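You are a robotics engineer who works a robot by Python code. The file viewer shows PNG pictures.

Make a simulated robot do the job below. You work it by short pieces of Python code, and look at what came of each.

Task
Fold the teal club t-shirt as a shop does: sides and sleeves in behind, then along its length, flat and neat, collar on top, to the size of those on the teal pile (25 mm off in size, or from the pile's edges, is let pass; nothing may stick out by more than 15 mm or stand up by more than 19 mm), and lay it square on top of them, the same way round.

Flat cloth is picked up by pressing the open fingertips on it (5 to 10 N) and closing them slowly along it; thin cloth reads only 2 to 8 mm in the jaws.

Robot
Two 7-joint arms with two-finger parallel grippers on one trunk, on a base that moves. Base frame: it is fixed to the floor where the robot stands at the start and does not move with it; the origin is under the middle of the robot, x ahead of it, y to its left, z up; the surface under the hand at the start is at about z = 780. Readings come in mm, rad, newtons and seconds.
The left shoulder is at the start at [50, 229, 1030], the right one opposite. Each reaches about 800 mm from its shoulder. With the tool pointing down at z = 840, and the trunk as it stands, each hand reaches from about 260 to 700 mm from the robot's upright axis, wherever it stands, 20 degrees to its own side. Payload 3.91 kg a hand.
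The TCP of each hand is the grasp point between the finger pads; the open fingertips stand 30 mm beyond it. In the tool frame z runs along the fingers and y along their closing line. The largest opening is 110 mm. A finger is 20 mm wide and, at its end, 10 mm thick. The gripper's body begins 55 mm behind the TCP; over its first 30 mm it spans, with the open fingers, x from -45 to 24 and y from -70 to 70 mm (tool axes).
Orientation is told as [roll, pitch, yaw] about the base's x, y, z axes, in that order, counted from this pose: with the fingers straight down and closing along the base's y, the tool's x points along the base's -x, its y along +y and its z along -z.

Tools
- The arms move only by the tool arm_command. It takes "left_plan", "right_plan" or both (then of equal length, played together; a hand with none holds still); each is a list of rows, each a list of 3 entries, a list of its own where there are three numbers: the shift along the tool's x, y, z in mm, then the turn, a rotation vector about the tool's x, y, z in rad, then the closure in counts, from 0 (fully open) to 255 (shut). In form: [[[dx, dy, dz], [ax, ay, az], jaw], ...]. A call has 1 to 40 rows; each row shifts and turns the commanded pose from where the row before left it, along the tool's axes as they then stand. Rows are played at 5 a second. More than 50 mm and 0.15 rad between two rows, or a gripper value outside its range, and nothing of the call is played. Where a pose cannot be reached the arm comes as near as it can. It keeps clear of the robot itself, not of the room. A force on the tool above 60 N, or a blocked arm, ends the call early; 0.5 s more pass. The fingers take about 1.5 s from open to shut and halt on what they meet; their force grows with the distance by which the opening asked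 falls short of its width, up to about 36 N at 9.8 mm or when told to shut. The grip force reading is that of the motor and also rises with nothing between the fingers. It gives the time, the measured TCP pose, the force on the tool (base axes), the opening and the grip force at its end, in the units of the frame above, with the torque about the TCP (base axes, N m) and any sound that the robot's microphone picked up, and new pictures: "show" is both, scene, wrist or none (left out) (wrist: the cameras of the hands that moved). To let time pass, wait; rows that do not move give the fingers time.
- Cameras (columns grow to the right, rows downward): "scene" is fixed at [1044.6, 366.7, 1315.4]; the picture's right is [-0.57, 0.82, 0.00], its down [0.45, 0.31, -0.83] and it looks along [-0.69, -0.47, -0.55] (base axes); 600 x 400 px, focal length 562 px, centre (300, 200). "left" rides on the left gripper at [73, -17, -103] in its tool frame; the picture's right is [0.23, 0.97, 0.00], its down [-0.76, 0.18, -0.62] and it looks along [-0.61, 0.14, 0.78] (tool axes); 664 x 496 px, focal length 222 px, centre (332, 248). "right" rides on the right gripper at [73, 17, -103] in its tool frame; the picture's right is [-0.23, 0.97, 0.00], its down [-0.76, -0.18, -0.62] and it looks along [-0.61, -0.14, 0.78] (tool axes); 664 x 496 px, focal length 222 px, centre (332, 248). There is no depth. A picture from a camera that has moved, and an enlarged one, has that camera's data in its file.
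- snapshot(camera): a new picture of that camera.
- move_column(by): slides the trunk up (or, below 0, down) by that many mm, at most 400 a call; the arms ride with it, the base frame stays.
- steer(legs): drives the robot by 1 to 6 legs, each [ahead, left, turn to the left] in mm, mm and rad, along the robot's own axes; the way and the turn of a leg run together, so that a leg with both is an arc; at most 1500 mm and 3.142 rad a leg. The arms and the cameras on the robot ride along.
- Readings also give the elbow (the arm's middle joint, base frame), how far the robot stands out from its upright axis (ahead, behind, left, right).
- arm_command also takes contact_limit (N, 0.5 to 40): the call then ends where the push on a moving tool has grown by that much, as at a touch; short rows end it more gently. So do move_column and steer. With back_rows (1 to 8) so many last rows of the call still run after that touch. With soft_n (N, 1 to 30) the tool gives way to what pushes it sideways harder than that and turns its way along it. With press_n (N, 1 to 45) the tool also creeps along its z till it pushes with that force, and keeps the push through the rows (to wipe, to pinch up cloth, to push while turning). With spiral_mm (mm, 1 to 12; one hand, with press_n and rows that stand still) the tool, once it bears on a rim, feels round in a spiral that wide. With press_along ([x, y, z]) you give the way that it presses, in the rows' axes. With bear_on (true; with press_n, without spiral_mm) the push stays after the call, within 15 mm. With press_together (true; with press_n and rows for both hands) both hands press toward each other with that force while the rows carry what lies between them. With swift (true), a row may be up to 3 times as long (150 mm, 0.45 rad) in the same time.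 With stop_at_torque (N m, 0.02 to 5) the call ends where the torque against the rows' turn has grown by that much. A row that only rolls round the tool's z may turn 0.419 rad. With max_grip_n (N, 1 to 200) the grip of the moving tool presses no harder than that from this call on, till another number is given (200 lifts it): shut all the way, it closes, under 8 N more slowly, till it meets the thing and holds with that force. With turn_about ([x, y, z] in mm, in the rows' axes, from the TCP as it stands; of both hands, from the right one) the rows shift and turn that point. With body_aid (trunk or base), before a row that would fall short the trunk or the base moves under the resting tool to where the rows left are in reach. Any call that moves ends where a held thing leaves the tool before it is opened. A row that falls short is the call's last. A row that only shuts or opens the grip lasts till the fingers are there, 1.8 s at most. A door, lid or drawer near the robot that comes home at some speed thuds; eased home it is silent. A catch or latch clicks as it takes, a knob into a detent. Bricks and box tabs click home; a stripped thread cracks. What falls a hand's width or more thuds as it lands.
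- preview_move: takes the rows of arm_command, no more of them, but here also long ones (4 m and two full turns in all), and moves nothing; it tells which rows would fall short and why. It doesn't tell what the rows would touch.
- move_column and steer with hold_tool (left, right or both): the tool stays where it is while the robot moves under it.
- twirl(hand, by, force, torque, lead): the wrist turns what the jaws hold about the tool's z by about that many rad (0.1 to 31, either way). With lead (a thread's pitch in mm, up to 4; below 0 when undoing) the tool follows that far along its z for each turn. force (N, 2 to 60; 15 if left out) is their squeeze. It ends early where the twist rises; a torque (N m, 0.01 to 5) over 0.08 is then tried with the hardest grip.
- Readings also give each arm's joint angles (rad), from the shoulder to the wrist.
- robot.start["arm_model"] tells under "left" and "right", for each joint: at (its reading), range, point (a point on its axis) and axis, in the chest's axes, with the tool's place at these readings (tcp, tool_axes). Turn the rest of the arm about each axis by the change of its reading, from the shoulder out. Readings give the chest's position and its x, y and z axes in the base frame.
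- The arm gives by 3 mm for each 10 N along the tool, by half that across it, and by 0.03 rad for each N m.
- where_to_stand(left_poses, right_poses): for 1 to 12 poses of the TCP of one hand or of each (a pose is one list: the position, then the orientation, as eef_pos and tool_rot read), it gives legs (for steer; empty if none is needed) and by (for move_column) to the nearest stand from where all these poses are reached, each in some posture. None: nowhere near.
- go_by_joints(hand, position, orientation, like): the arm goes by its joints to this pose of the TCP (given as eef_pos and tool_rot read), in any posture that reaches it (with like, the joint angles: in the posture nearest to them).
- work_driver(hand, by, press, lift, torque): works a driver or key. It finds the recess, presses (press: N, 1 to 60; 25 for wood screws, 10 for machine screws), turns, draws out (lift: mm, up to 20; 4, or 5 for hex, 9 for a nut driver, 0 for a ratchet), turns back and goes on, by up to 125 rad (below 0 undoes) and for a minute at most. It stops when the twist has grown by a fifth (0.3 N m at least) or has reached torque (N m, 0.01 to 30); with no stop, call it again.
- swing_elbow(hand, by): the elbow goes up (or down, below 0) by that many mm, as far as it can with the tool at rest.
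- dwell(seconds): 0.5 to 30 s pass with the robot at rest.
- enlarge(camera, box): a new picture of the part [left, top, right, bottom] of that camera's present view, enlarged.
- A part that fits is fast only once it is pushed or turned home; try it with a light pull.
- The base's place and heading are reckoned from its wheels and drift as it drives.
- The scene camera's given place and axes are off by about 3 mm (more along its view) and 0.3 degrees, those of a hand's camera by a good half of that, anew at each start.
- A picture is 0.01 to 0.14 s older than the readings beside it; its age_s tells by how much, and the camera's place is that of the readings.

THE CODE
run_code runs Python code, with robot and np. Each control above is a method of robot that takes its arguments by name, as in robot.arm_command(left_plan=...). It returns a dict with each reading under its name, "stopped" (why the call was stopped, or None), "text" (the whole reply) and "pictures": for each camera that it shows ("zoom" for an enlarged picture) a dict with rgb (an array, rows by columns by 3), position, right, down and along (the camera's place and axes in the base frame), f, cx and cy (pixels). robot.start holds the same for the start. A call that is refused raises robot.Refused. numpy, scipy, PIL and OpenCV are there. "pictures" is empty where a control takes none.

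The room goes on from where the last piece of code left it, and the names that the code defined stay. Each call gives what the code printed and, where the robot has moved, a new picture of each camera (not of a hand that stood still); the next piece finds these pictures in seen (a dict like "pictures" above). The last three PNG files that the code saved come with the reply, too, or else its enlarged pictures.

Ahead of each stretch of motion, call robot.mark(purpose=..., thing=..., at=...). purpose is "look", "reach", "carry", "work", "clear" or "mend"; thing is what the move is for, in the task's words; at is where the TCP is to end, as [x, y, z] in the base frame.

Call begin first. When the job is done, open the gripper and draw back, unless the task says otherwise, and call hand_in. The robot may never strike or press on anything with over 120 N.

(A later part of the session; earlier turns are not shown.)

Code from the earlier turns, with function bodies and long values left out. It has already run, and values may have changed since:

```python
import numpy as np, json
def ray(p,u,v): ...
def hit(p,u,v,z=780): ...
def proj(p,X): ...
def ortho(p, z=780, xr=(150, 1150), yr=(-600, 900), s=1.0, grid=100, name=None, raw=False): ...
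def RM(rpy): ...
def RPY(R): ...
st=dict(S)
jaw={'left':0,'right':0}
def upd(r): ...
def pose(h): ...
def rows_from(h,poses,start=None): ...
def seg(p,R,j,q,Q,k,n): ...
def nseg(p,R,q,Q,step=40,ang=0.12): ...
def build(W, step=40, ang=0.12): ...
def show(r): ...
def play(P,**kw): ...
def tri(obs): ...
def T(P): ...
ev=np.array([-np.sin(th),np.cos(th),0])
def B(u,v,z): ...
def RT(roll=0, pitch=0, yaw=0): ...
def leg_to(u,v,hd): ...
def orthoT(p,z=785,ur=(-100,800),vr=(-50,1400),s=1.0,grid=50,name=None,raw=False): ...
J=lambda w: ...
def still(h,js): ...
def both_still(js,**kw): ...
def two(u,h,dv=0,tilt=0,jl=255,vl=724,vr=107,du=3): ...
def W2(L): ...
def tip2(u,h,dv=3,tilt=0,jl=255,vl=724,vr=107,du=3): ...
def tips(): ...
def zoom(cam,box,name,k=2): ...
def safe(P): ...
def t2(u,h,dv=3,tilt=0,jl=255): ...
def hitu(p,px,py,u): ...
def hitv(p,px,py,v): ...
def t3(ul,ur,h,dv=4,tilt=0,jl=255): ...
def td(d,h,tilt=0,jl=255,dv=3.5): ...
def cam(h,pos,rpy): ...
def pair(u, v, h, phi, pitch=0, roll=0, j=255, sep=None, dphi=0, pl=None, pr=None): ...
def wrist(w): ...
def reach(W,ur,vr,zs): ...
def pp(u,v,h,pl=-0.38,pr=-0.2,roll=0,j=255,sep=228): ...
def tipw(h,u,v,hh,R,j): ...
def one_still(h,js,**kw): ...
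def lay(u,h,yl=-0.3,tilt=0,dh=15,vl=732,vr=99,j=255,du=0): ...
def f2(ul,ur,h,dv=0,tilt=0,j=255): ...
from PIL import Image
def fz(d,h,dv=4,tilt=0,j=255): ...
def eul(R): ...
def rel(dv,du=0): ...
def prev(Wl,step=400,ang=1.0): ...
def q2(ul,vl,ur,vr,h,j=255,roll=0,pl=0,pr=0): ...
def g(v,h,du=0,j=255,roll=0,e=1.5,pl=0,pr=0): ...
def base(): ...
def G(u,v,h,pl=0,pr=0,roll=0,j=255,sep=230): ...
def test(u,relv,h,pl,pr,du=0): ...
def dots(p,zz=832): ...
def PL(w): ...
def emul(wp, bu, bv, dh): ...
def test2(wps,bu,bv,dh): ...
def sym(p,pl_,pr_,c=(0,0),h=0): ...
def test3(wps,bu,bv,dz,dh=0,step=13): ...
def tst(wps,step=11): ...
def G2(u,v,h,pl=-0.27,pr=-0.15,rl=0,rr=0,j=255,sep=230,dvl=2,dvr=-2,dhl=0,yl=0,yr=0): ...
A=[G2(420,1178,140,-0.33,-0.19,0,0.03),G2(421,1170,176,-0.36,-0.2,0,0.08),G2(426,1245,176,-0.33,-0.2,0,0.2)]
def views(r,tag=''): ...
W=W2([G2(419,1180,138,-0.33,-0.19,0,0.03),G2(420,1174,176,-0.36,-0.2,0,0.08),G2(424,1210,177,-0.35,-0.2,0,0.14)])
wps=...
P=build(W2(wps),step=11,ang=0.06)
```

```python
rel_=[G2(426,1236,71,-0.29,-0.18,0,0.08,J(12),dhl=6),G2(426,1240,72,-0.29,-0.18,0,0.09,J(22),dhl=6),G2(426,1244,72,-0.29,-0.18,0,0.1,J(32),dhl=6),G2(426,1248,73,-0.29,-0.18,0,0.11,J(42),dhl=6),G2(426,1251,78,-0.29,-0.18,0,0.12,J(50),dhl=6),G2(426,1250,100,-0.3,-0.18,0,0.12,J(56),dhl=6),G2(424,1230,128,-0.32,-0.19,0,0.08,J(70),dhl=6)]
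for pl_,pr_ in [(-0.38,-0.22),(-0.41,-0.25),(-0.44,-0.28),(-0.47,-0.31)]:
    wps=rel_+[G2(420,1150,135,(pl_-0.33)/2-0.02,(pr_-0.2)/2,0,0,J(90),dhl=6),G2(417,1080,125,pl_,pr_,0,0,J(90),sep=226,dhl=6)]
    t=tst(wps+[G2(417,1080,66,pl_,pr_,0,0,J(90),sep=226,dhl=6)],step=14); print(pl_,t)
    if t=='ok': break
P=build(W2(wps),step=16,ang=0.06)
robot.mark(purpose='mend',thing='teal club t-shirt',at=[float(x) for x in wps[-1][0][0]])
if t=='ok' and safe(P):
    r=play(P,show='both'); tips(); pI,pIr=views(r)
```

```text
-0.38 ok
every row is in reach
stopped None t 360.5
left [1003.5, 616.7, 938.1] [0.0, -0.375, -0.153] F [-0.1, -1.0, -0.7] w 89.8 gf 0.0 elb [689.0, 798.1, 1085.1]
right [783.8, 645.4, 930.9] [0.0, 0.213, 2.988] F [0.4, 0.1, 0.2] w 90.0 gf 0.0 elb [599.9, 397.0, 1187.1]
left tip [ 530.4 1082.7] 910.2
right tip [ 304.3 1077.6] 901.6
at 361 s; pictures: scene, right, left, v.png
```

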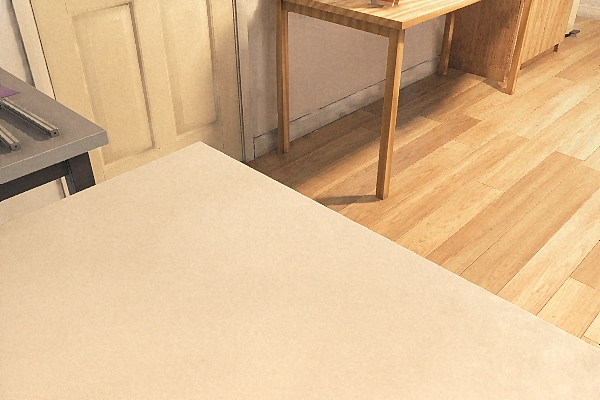

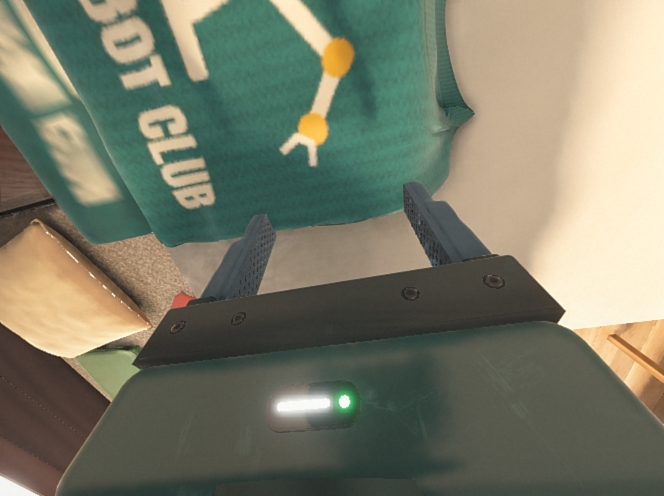

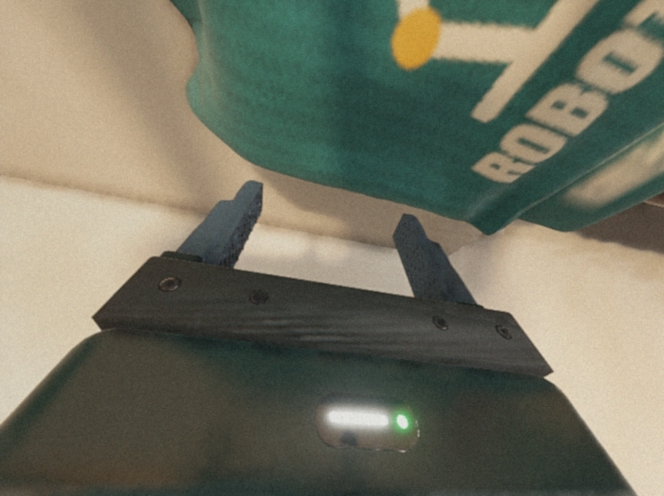

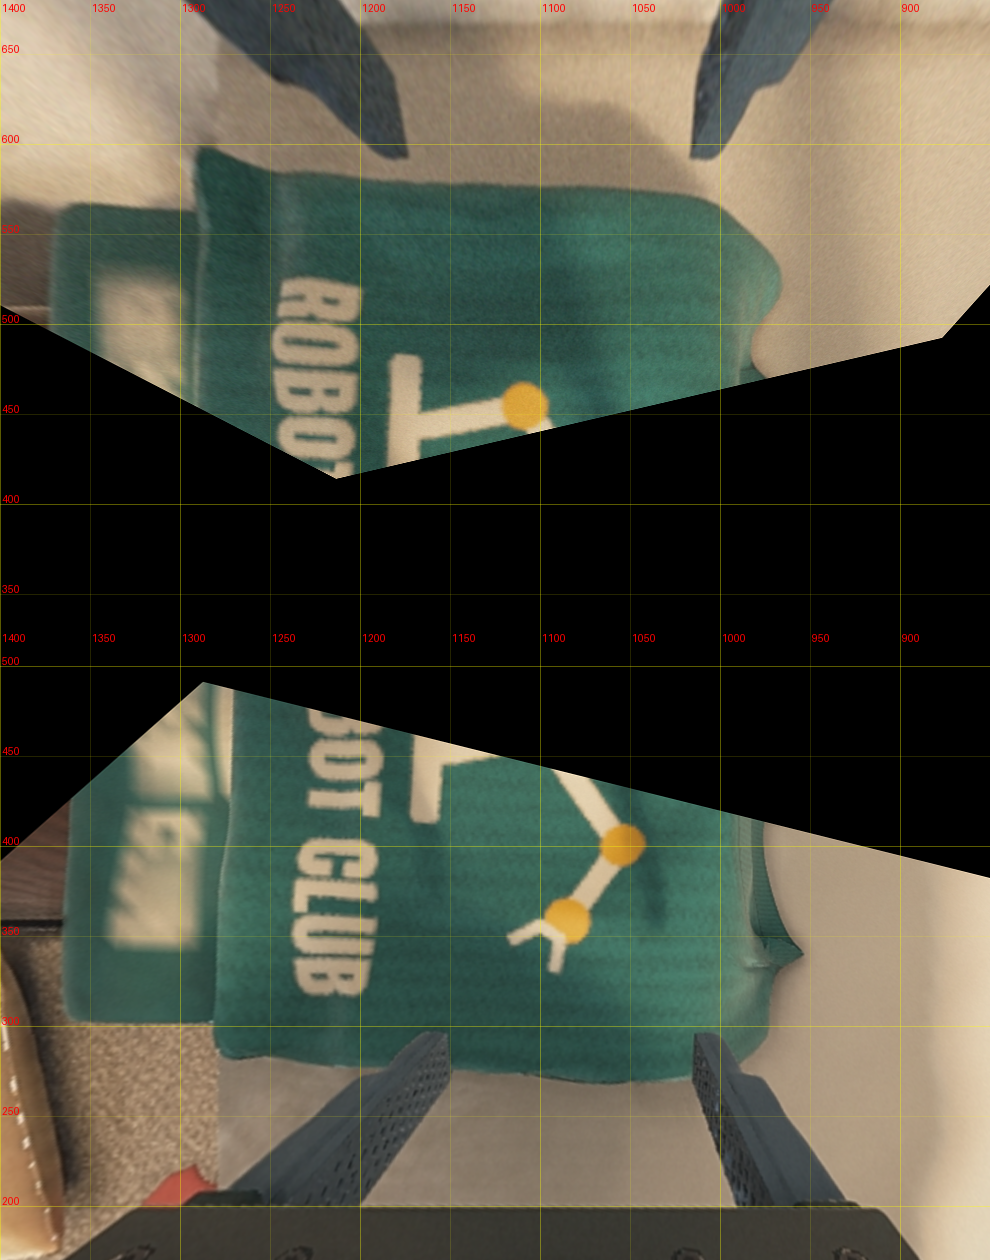

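```python
PLr,PRr=-0.38,-0.22
wps=[G2(420,1090,100,PLr,PRr,0,0,J(90),sep=225,dhl=6),G2(420,1093,73,PLr,PRr,0,0,J(90),sep=225,dhl=7)]
P=build(W2(wps),step=12,ang=0.06)
robot.mark(purpose='mend',thing='teal club t-shirt',at=[float(x) for x in wps[-1][0][0]])
if safe(P):
    play(P,show='none'); tips()
    r=both_still([J(90)]*5,press_n=7,show='both'); tips()
    if min(st['left_wrist_force'][2],st['right_wrist_force'][2])<4:
        r=both_still([J(90)]*4,press_n=7,show='both'); tips()
    pJ,pJr=views(r)
```

```text
every row is in reach
stopped None t 362.2
left [1007.2, 628.3, 889.4] [0.003, -0.388, -0.155] F [-0.1, -0.7, -0.4] w 89.8 gf 0.1 elb [699.0, 823.9, 1065.0]
right [788.9, 658.6, 880.4] [-0.005, 0.222, 2.988] F [0.3, 0.1, 0.8] w 90.0 gf 0.1 elb [615.0, 412.0, 1162.1]
left tip [ 532.7 1094.8] 861.6
right tip [ 307.5 1091.6] 851.1
stopped None t 363.4
left [1010.4, 628.0, 881.9] [0.0, -0.388, -0.155] F [-1.5, 0.3, 3.3] w 89.6 gf 0.0 elb [698.0, 816.0, 1059.0]
right [790.4, 658.3, 874.2] [-0.007, 0.222, 2.986] F [-0.4, 0.2, 4.9] w 90.0 gf 0.0 elb [616.1, 413.0, 1158.0]
left tip [ 535.9 1094.9] 854.1
right tip [ 309.1 1091.6] 844.9
stopped None t 364.8
left [1011.1, 627.5, 880.7] [-0.002, -0.389, -0.153] F [-2.7, 0.7, 6.7] w 89.6 gf 0.1 elb [696.9, 815.1, 1058.0]
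right [790.5, 658.4, 873.9] [-0.007, 0.222, 2.986] F [-0.3, -0.1, 5.9] w 90.0 gf 0.0 elb [616.1, 413.0, 1158.0]
left tip [ 536.7 1094.4] 852.9
right tip [ 309.2 1091.7] 844.6
at 365 s; pictures: scene, right, left, v.png
```

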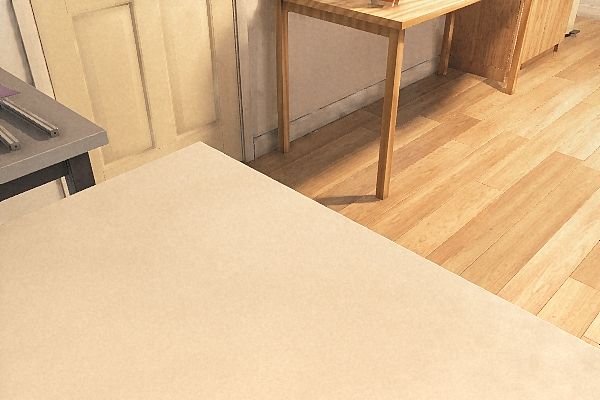

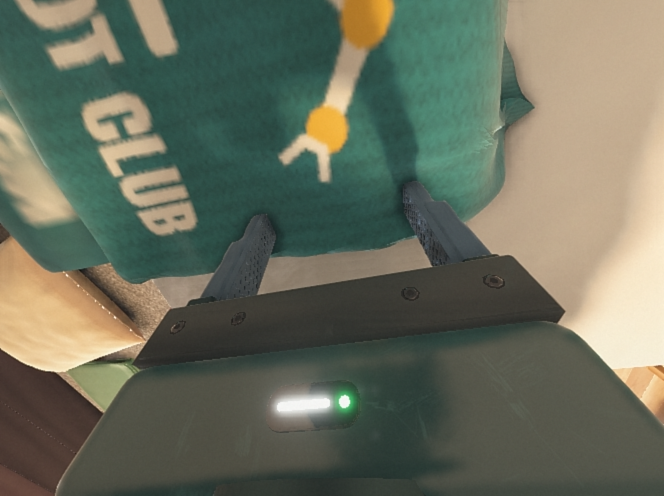

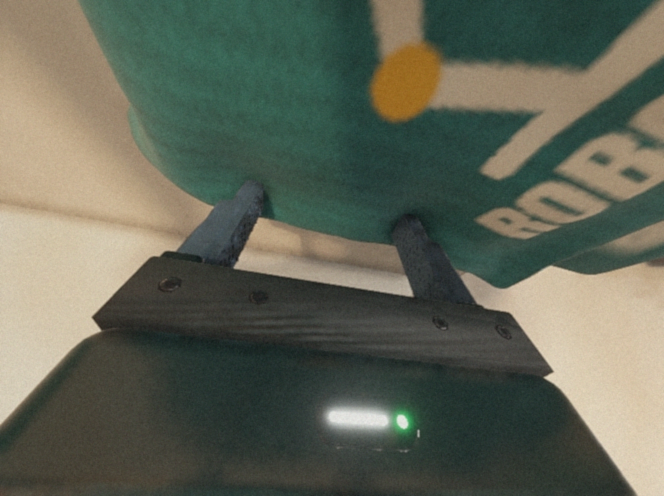

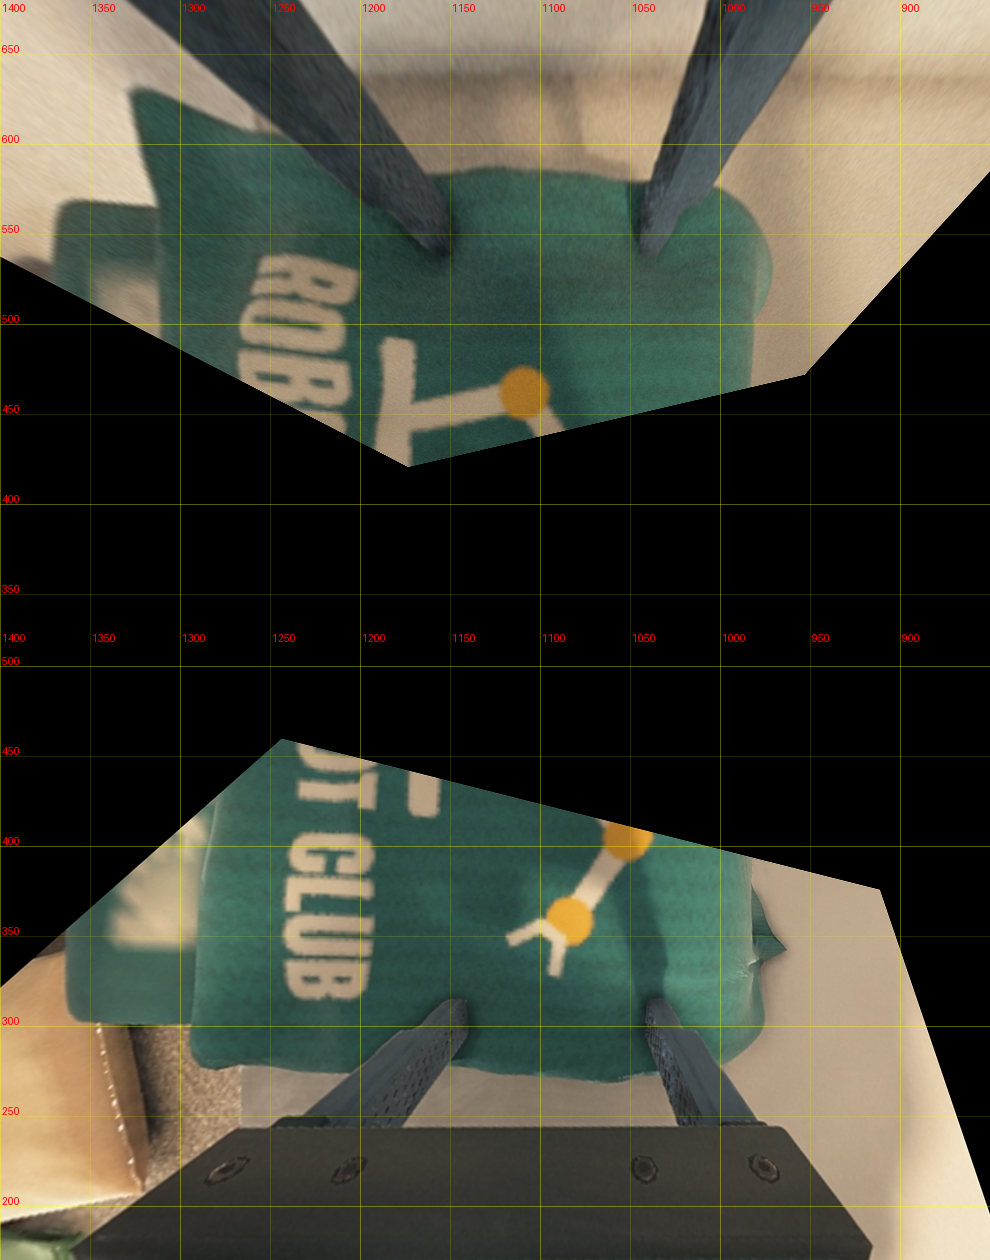

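```python
def close_shift(ws,w0,k=0.5,press=7,show_='both'):
    L_=[];R_=[];w_=w0
    for w in ws:
        d=(w_-max(w,14))*k if w_>14 else 0; w_=w
        L_.append([[0,float(d),0],[0,0,0],float(J(w))]); R_.append([[0,float(-d),0],[0,0,0],float(J(w))])
    r=upd(robot.arm_command(left_plan=L_,right_plan=R_,press_n=press,show=show_)); jaw['left']=jaw['right']=J(ws[-1]); show(r); tips(); return r
r=close_shift([85,80,75,70,65,60,55,50],90); pK,pKr=views(r)
```

```text
stopped None t 367.0
left [1014.7, 644.7, 878.9] [-0.002, -0.391, -0.153] F [-1.3, -4.6, 6.1] w 50.0 gf 0.4 elb [703.0, 834.9, 1058.9]
right [793.4, 676.4, 873.4] [0.003, 0.232, 2.984] F [-0.4, -3.3, 7.7] w 48.2 gf 1.3 elb [620.1, 432.0, 1155.0]
left tip [ 537.7 1112. ] 851.2
right tip [ 309.6 1109.6] 844.2
at 367 s; pictures: scene, right, left, v.png
```

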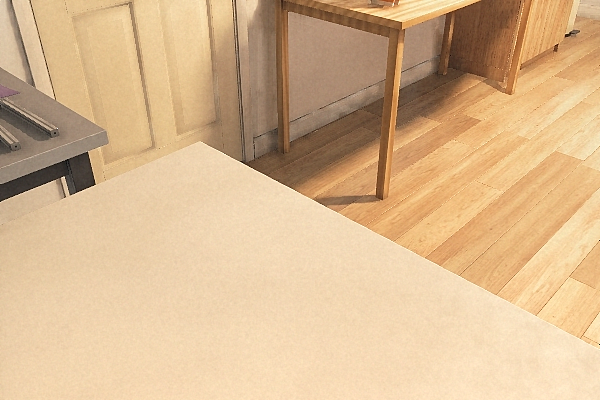

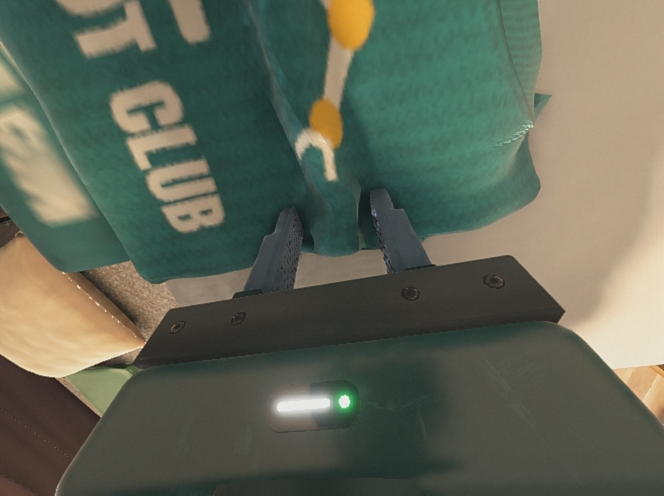

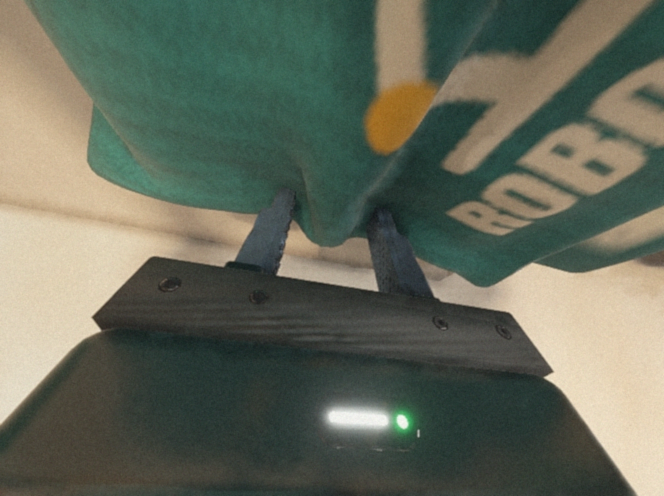

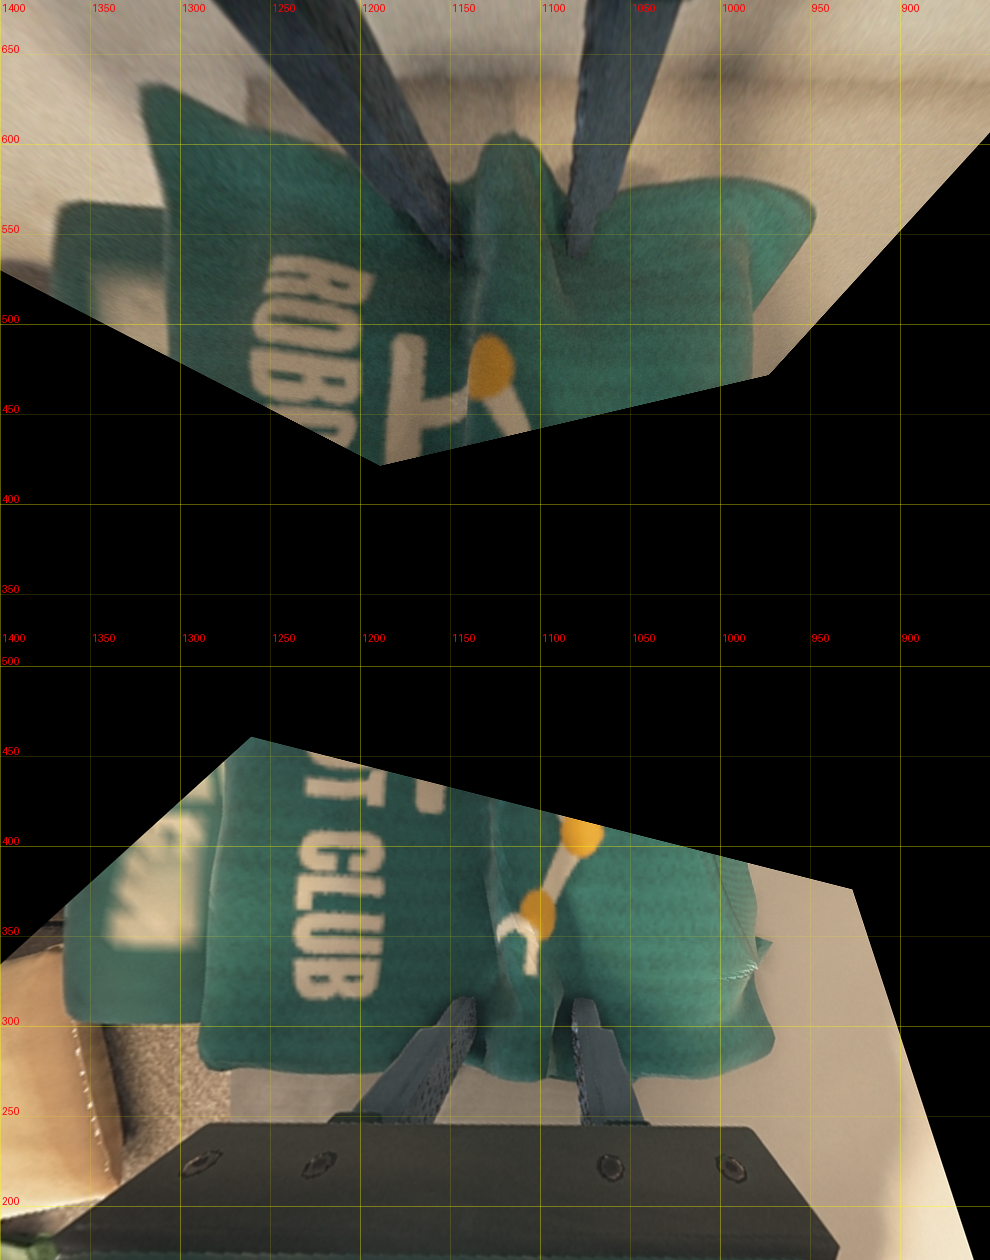

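```python
zoom('right',[270,40,590,280],'a.png',1.6); zoom('left',[40,40,400,280],'b.png',1.6)
```

```text
at 367 s; pictures: a.png, b.png
```

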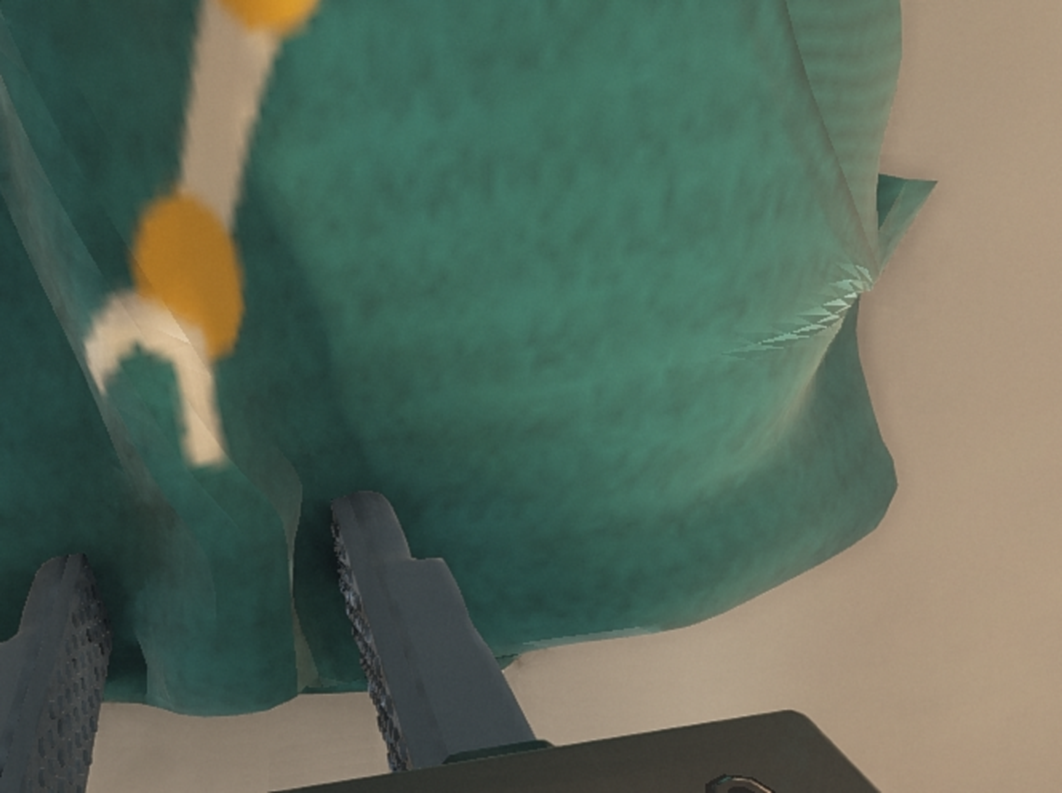

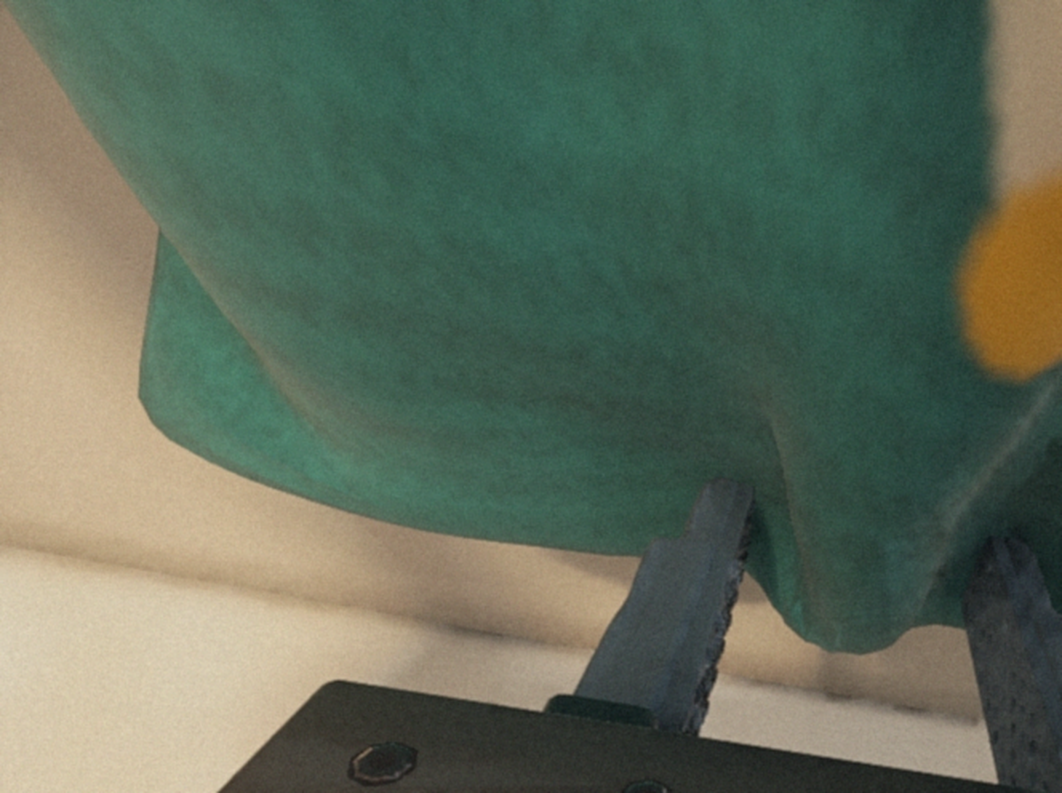

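```python
r=close_shift([45,40,35,30,25,20,15,0],50); pK,pKr=views(r)
```

```text
stopped None t 369.4
left [1018.9, 664.1, 880.1] [-0.007, -0.393, -0.155] F [-0.5, -1.5, 9.0] w 7.6 gf 25.0 elb [705.9, 854.0, 1061.0]
right [796.7, 693.6, 874.1] [0.0, 0.229, 2.986] F [0.8, -3.7, 5.7] w 7.2 gf 30.2 elb [622.0, 447.0, 1150.0]
left tip [ 538.9 1131.6] 852.4
right tip [ 310.1 1127.2] 844.9
at 369 s; pictures: scene, right, left, v.png
```

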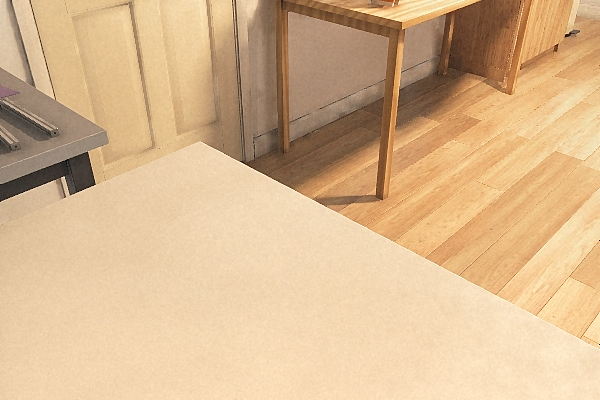

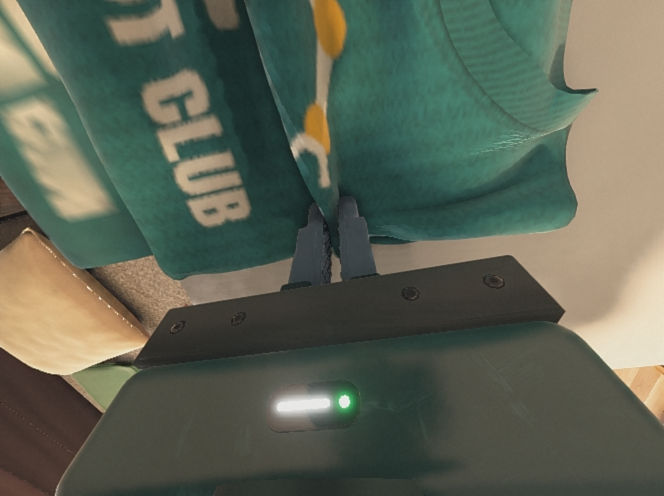

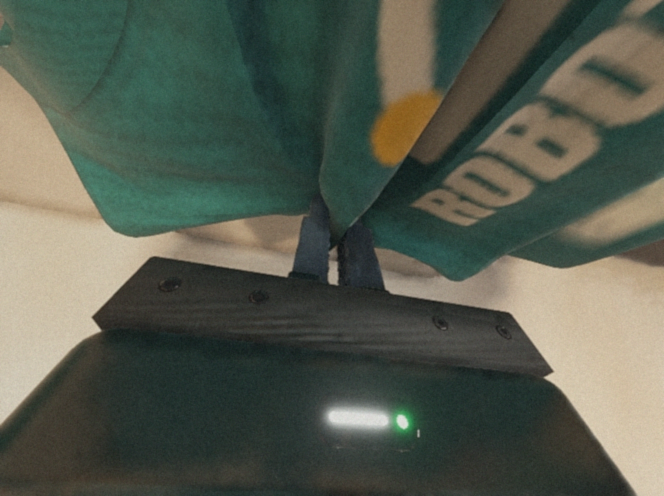

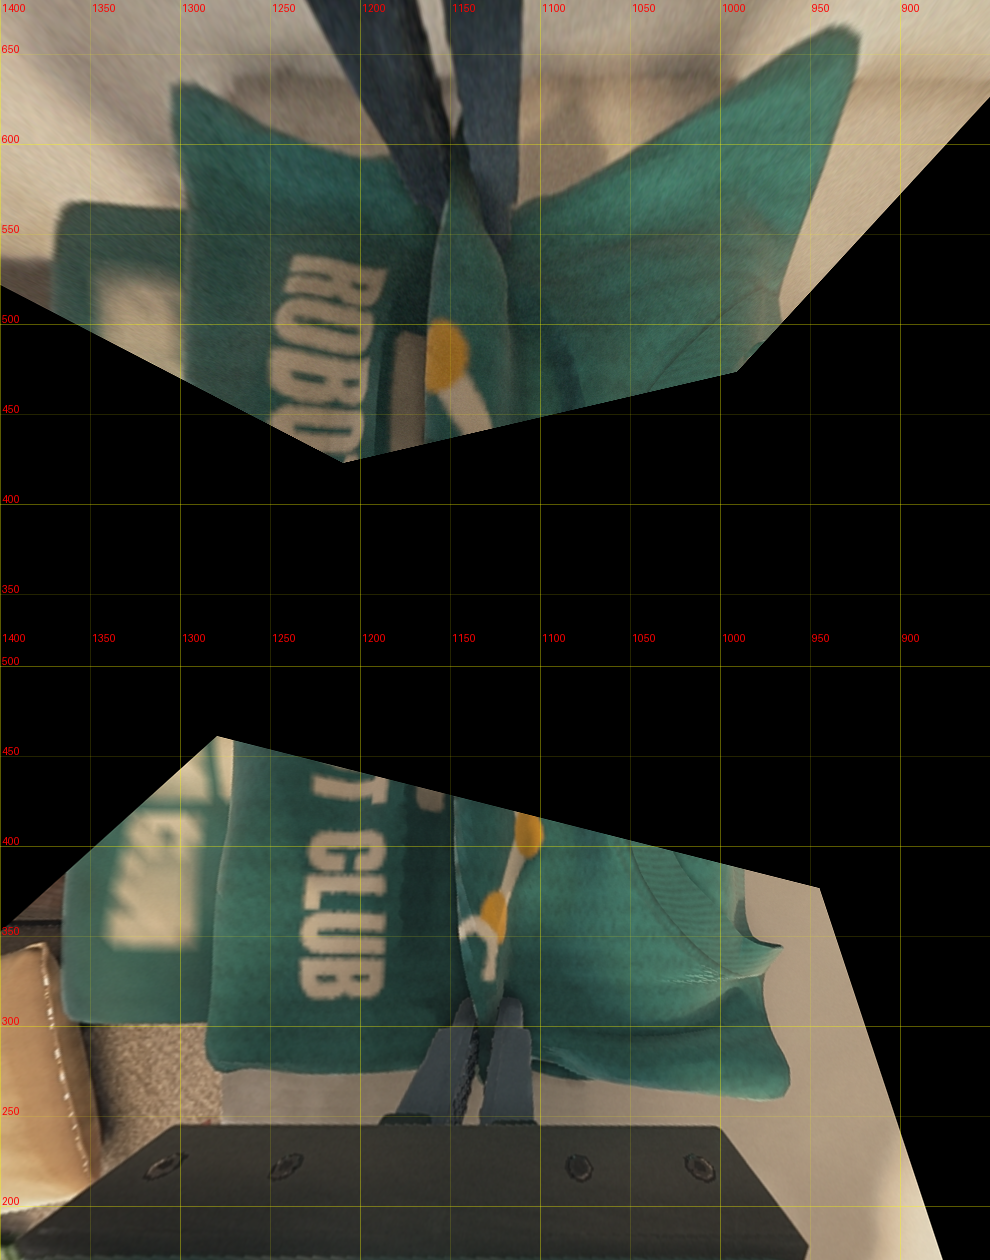

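```python
def tipnow(h):
    p,R=pose(h); t=p+30*R[:,2]; return np.r_[T(t),t[2]]
def wp(h,u,v,z,roll,pitch,yaw,j):
    R=RT(roll,pitch,(0 if h=='left' else -np.pi)+yaw); return (B(u,v,z)-30*R[:,2],R,j)
L0,R0_=tipnow('left'),tipnow('right'); print(L0,R0_)
def slide(f,pl_,pr_,dz=0):
    return (wp('left',L0[0]-13*f,L0[1]+(-92+4.6)*f,L0[2]+dz,0,pl_,0.04*f,255),wp('right',R0_[0]-13*f,R0_[1]+(-92-4.6)*f,R0_[2],0,pr_,0.04*f,255))
for pl_,pr_ in[(-0.39,-0.23),(-0.42,-0.25),(-0.45,-0.28),(-0.48,-0.3)]:
    # the slide, and the reopening 38 mm farther back
    e=slide(1,pl_,pr_); e2=tuple((x[0]-38*ev,x[1],J(90)) for x in e)
    print(pl_,tst([e],step=8),'|',tst([e,e2],step=8))
```

```text
[ 538.9        1131.6         852.38774894] [ 310.1        1127.2         844.88318343]
-0.39 ok | 18 rows: left hand would fall short: row 15, 17, 18 (row 15: joint 2, 4 at its end (1 is at the shoulder); short by 9.0 mm and 0.0 rad; no clear posture reaches the last
-0.42 ok | 18 rows: left hand would fall short: row 17, 18 (row 17: joint 2, 4 at its end (1 is at the shoulder); short by 8.0 mm and 0.0 rad; no clear posture reaches the last pos
-0.45 ok | ok
-0.48 ok | ok
at 370 s; pictures: scene
```

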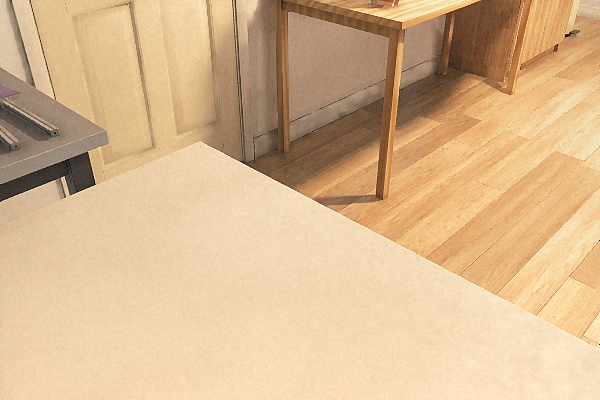

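```python
e=slide(0.22,-0.405,-0.24)
robot.mark(purpose='mend',thing='teal pile',at=[float(x) for x in slide(1,-0.45,-0.28)[0][0]])
P=build(W2([e]),step=5,ang=0.05)
r=play(P,press_n=9,show='both'); tips(); pL,pLr=views(r)
```

```text
stopped None t 371.2
left [1014.1, 649.4, 880.0] [0.01, -0.407, -0.145] F [0.1, 2.7, 10.5] w 7.2 gf 23.3 elb [703.9, 843.0, 1062.1]
right [791.4, 676.9, 873.2] [-0.011, 0.243, 3.0] F [1.7, 4.1, 9.7] w 7.2 gf 29.4 elb [619.1, 427.0, 1156.1]
left tip [ 536.8 1117. ] 852.5
right tip [ 307.8 1110.3] 844.1
at 371 s; pictures: scene, right, left, v.png
```

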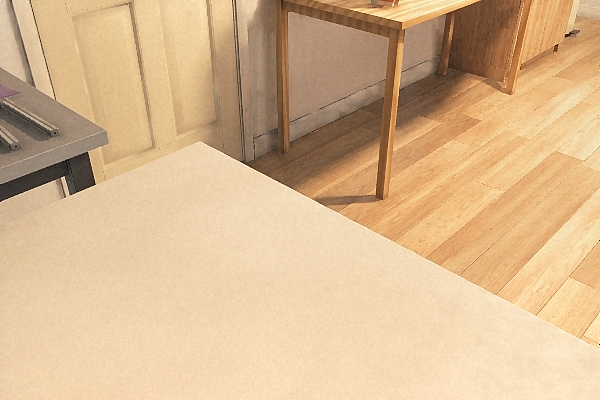

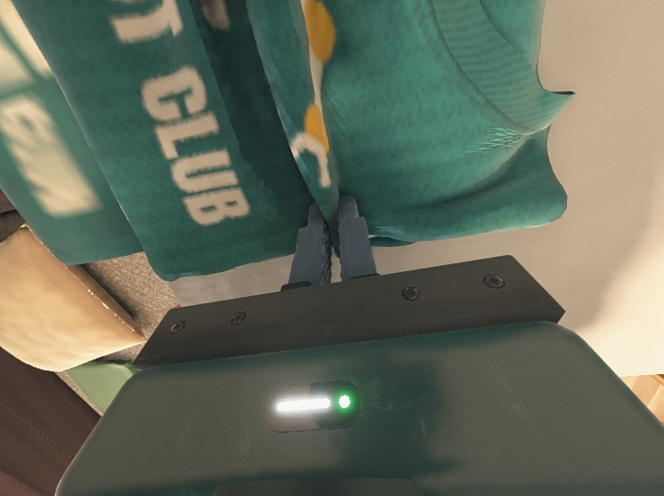

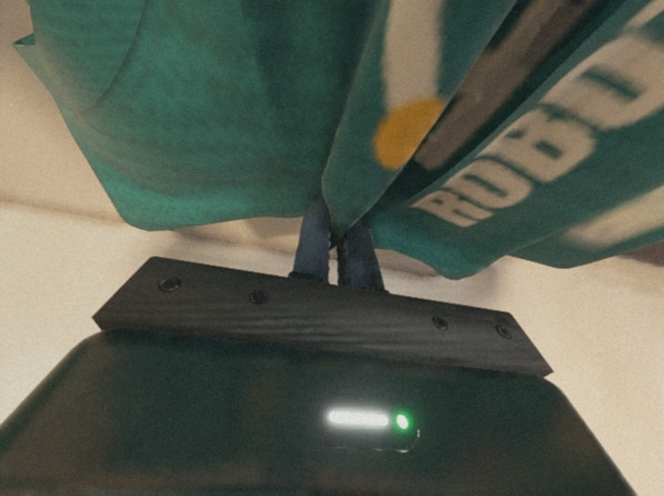

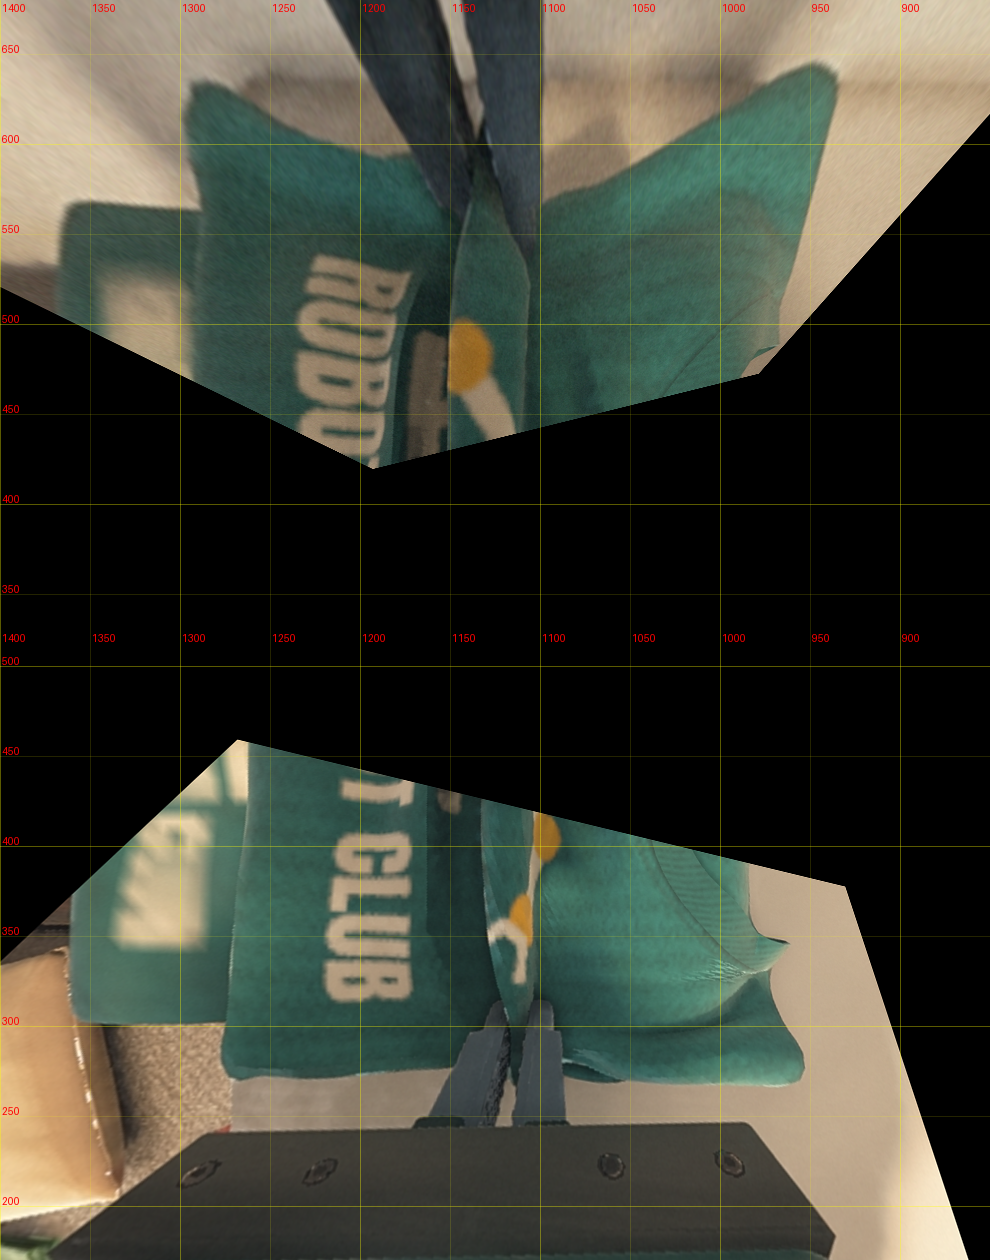

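```python
def open_shift(ws,w0,k=-0.5,press=6):
    L_=[];R_=[];w_=w0
    for w in ws:
        d=(w-w_)*k; w_=w
        L_.append([[0,float(d),0],[0,0,0],float(J(w))]); R_.append([[0,float(-d),0],[0,0,0],float(J(w))])
    r=upd(robot.arm_command(left_plan=L_,right_plan=R_,press_n=press,show='both')); jaw['left']=jaw['right']=J(ws[-1]); show(r); tips(); return r
robot.mark(purpose='mend',thing='teal club t-shirt',at=[float(x) for x in pose('left')[0]-38*ev])
r=open_shift([12,17,22,27,32,37,42,47,52,57,62,67,72,77,82,86],9); pM,pMr=views(r)
```

```text
stopped None t 375.1
left [1008.6, 611.6, 878.6] [0.007, -0.403, -0.136] F [0.0, 3.2, 7.3] w 85.6 gf 0.1 elb [689.8, 794.0, 1053.9]
right [785.4, 639.0, 872.5] [-0.011, 0.237, 2.999] F [1.0, 2.5, 4.4] w 86.0 gf 0.7 elb [612.0, 392.8, 1161.0]
left tip [ 537.  1078.8] 851.0
right tip [ 307.5 1071.9] 843.3
at 375 s; pictures: scene, right, left, v.png
```

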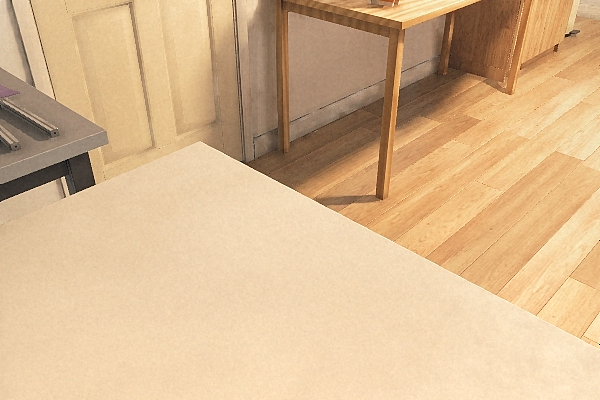

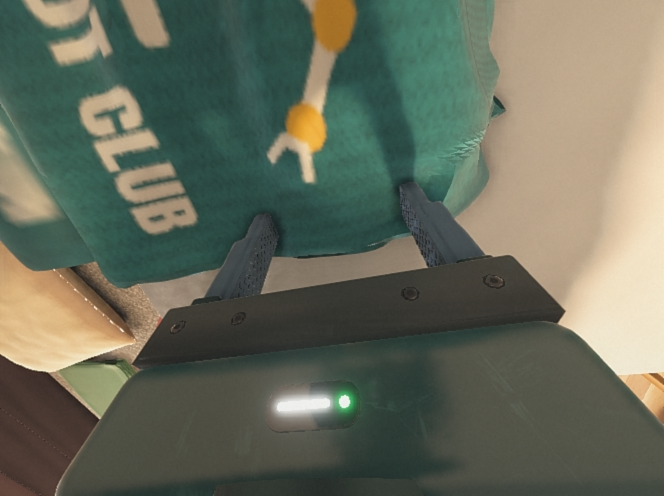

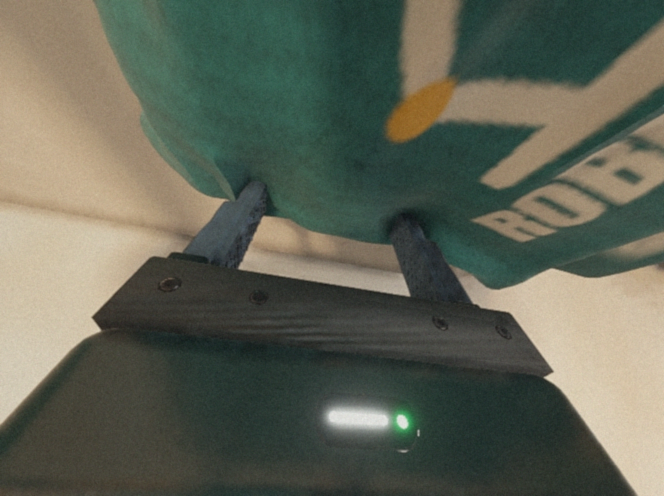

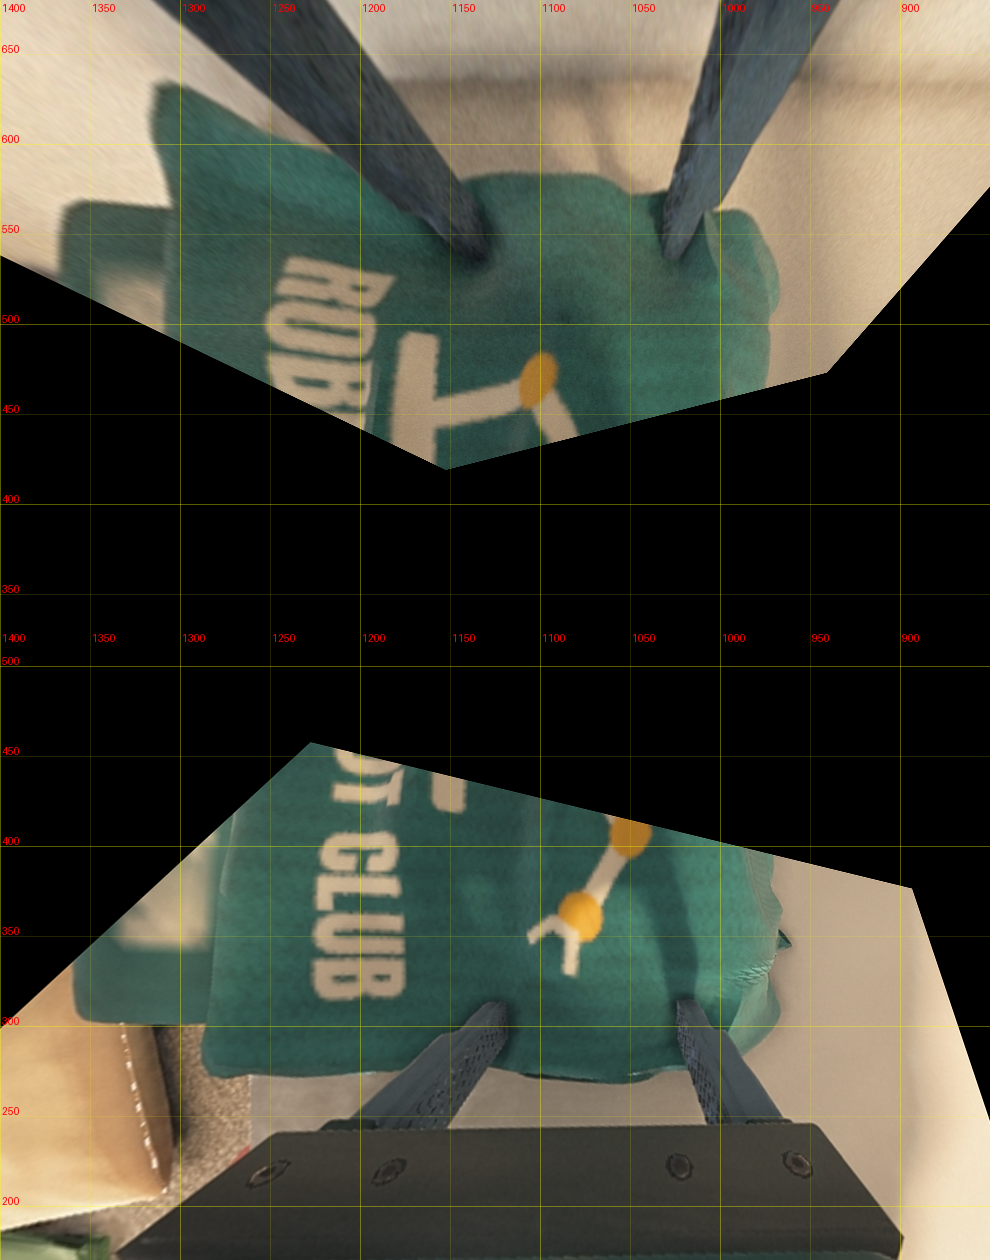

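```python
L0,R0_=tipnow('left'),tipnow('right')
for yl in (0.1,0.25,0.4):
    wps=[(wp('left',535,L0[1]+2,885,0,-0.4,0.01,J(86)),wp('right',307,R0_[1]+2,878,0,-0.23,0.01,J(86))),
         (wp('left',525,1170,925,0,-0.33,yl*0.3,J(75)),wp('right',295,1075,930,0,-0.15,0,J(70))),
         (wp('left',470,1280,915,0,-0.15,yl*0.8,J(60)),wp('right',285,1070,950,0,-0.08,0,J(55))),
         (wp('left',432,1308,868,0,-0.03,yl,J(60)),wp('right',280,1065,955,0,-0.05,0,J(44)))]
    e=(wp('left',432,1308,845,0,-0.03,yl,J(60)),wps[-1][1]); e2=(wp('left',413,1221,845,0,-0.03,yl+0.045,J(60)),wps[-1][1])
    t=tst(wps+[e,e2],step=16); print(yl,t)
    if t=='ok': break
if t=='ok':
    YL=yl
    robot.mark(purpose='mend',thing='teal pile',at=[float(x) for x in e[0][0]])
    P=build(W2(wps),step=22,ang=0.08)
    if safe(P):
        r=play(P,show='both'); tips(); pN,pNr=views(r)
```

```text
0.1 ok
every row is in reach
stopped None t 379.0
left [950.8, 850.5, 893.3] [-0.007, -0.028, -0.056] F [0.1, -0.2, -0.3] w 59.2 gf 0.2 elb [689.9, 1010.1, 1077.0]
right [762.8, 634.9, 981.7] [0.01, 0.049, 2.988] F [0.6, 0.5, 0.1] w 43.6 gf 0.1 elb [592.9, 384.9, 1194.1]
left tip [ 432.6 1305.6] 863.3
right tip [ 280.2 1063.8] 951.7
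at 379 s; pictures: scene, right, left, v.png
```

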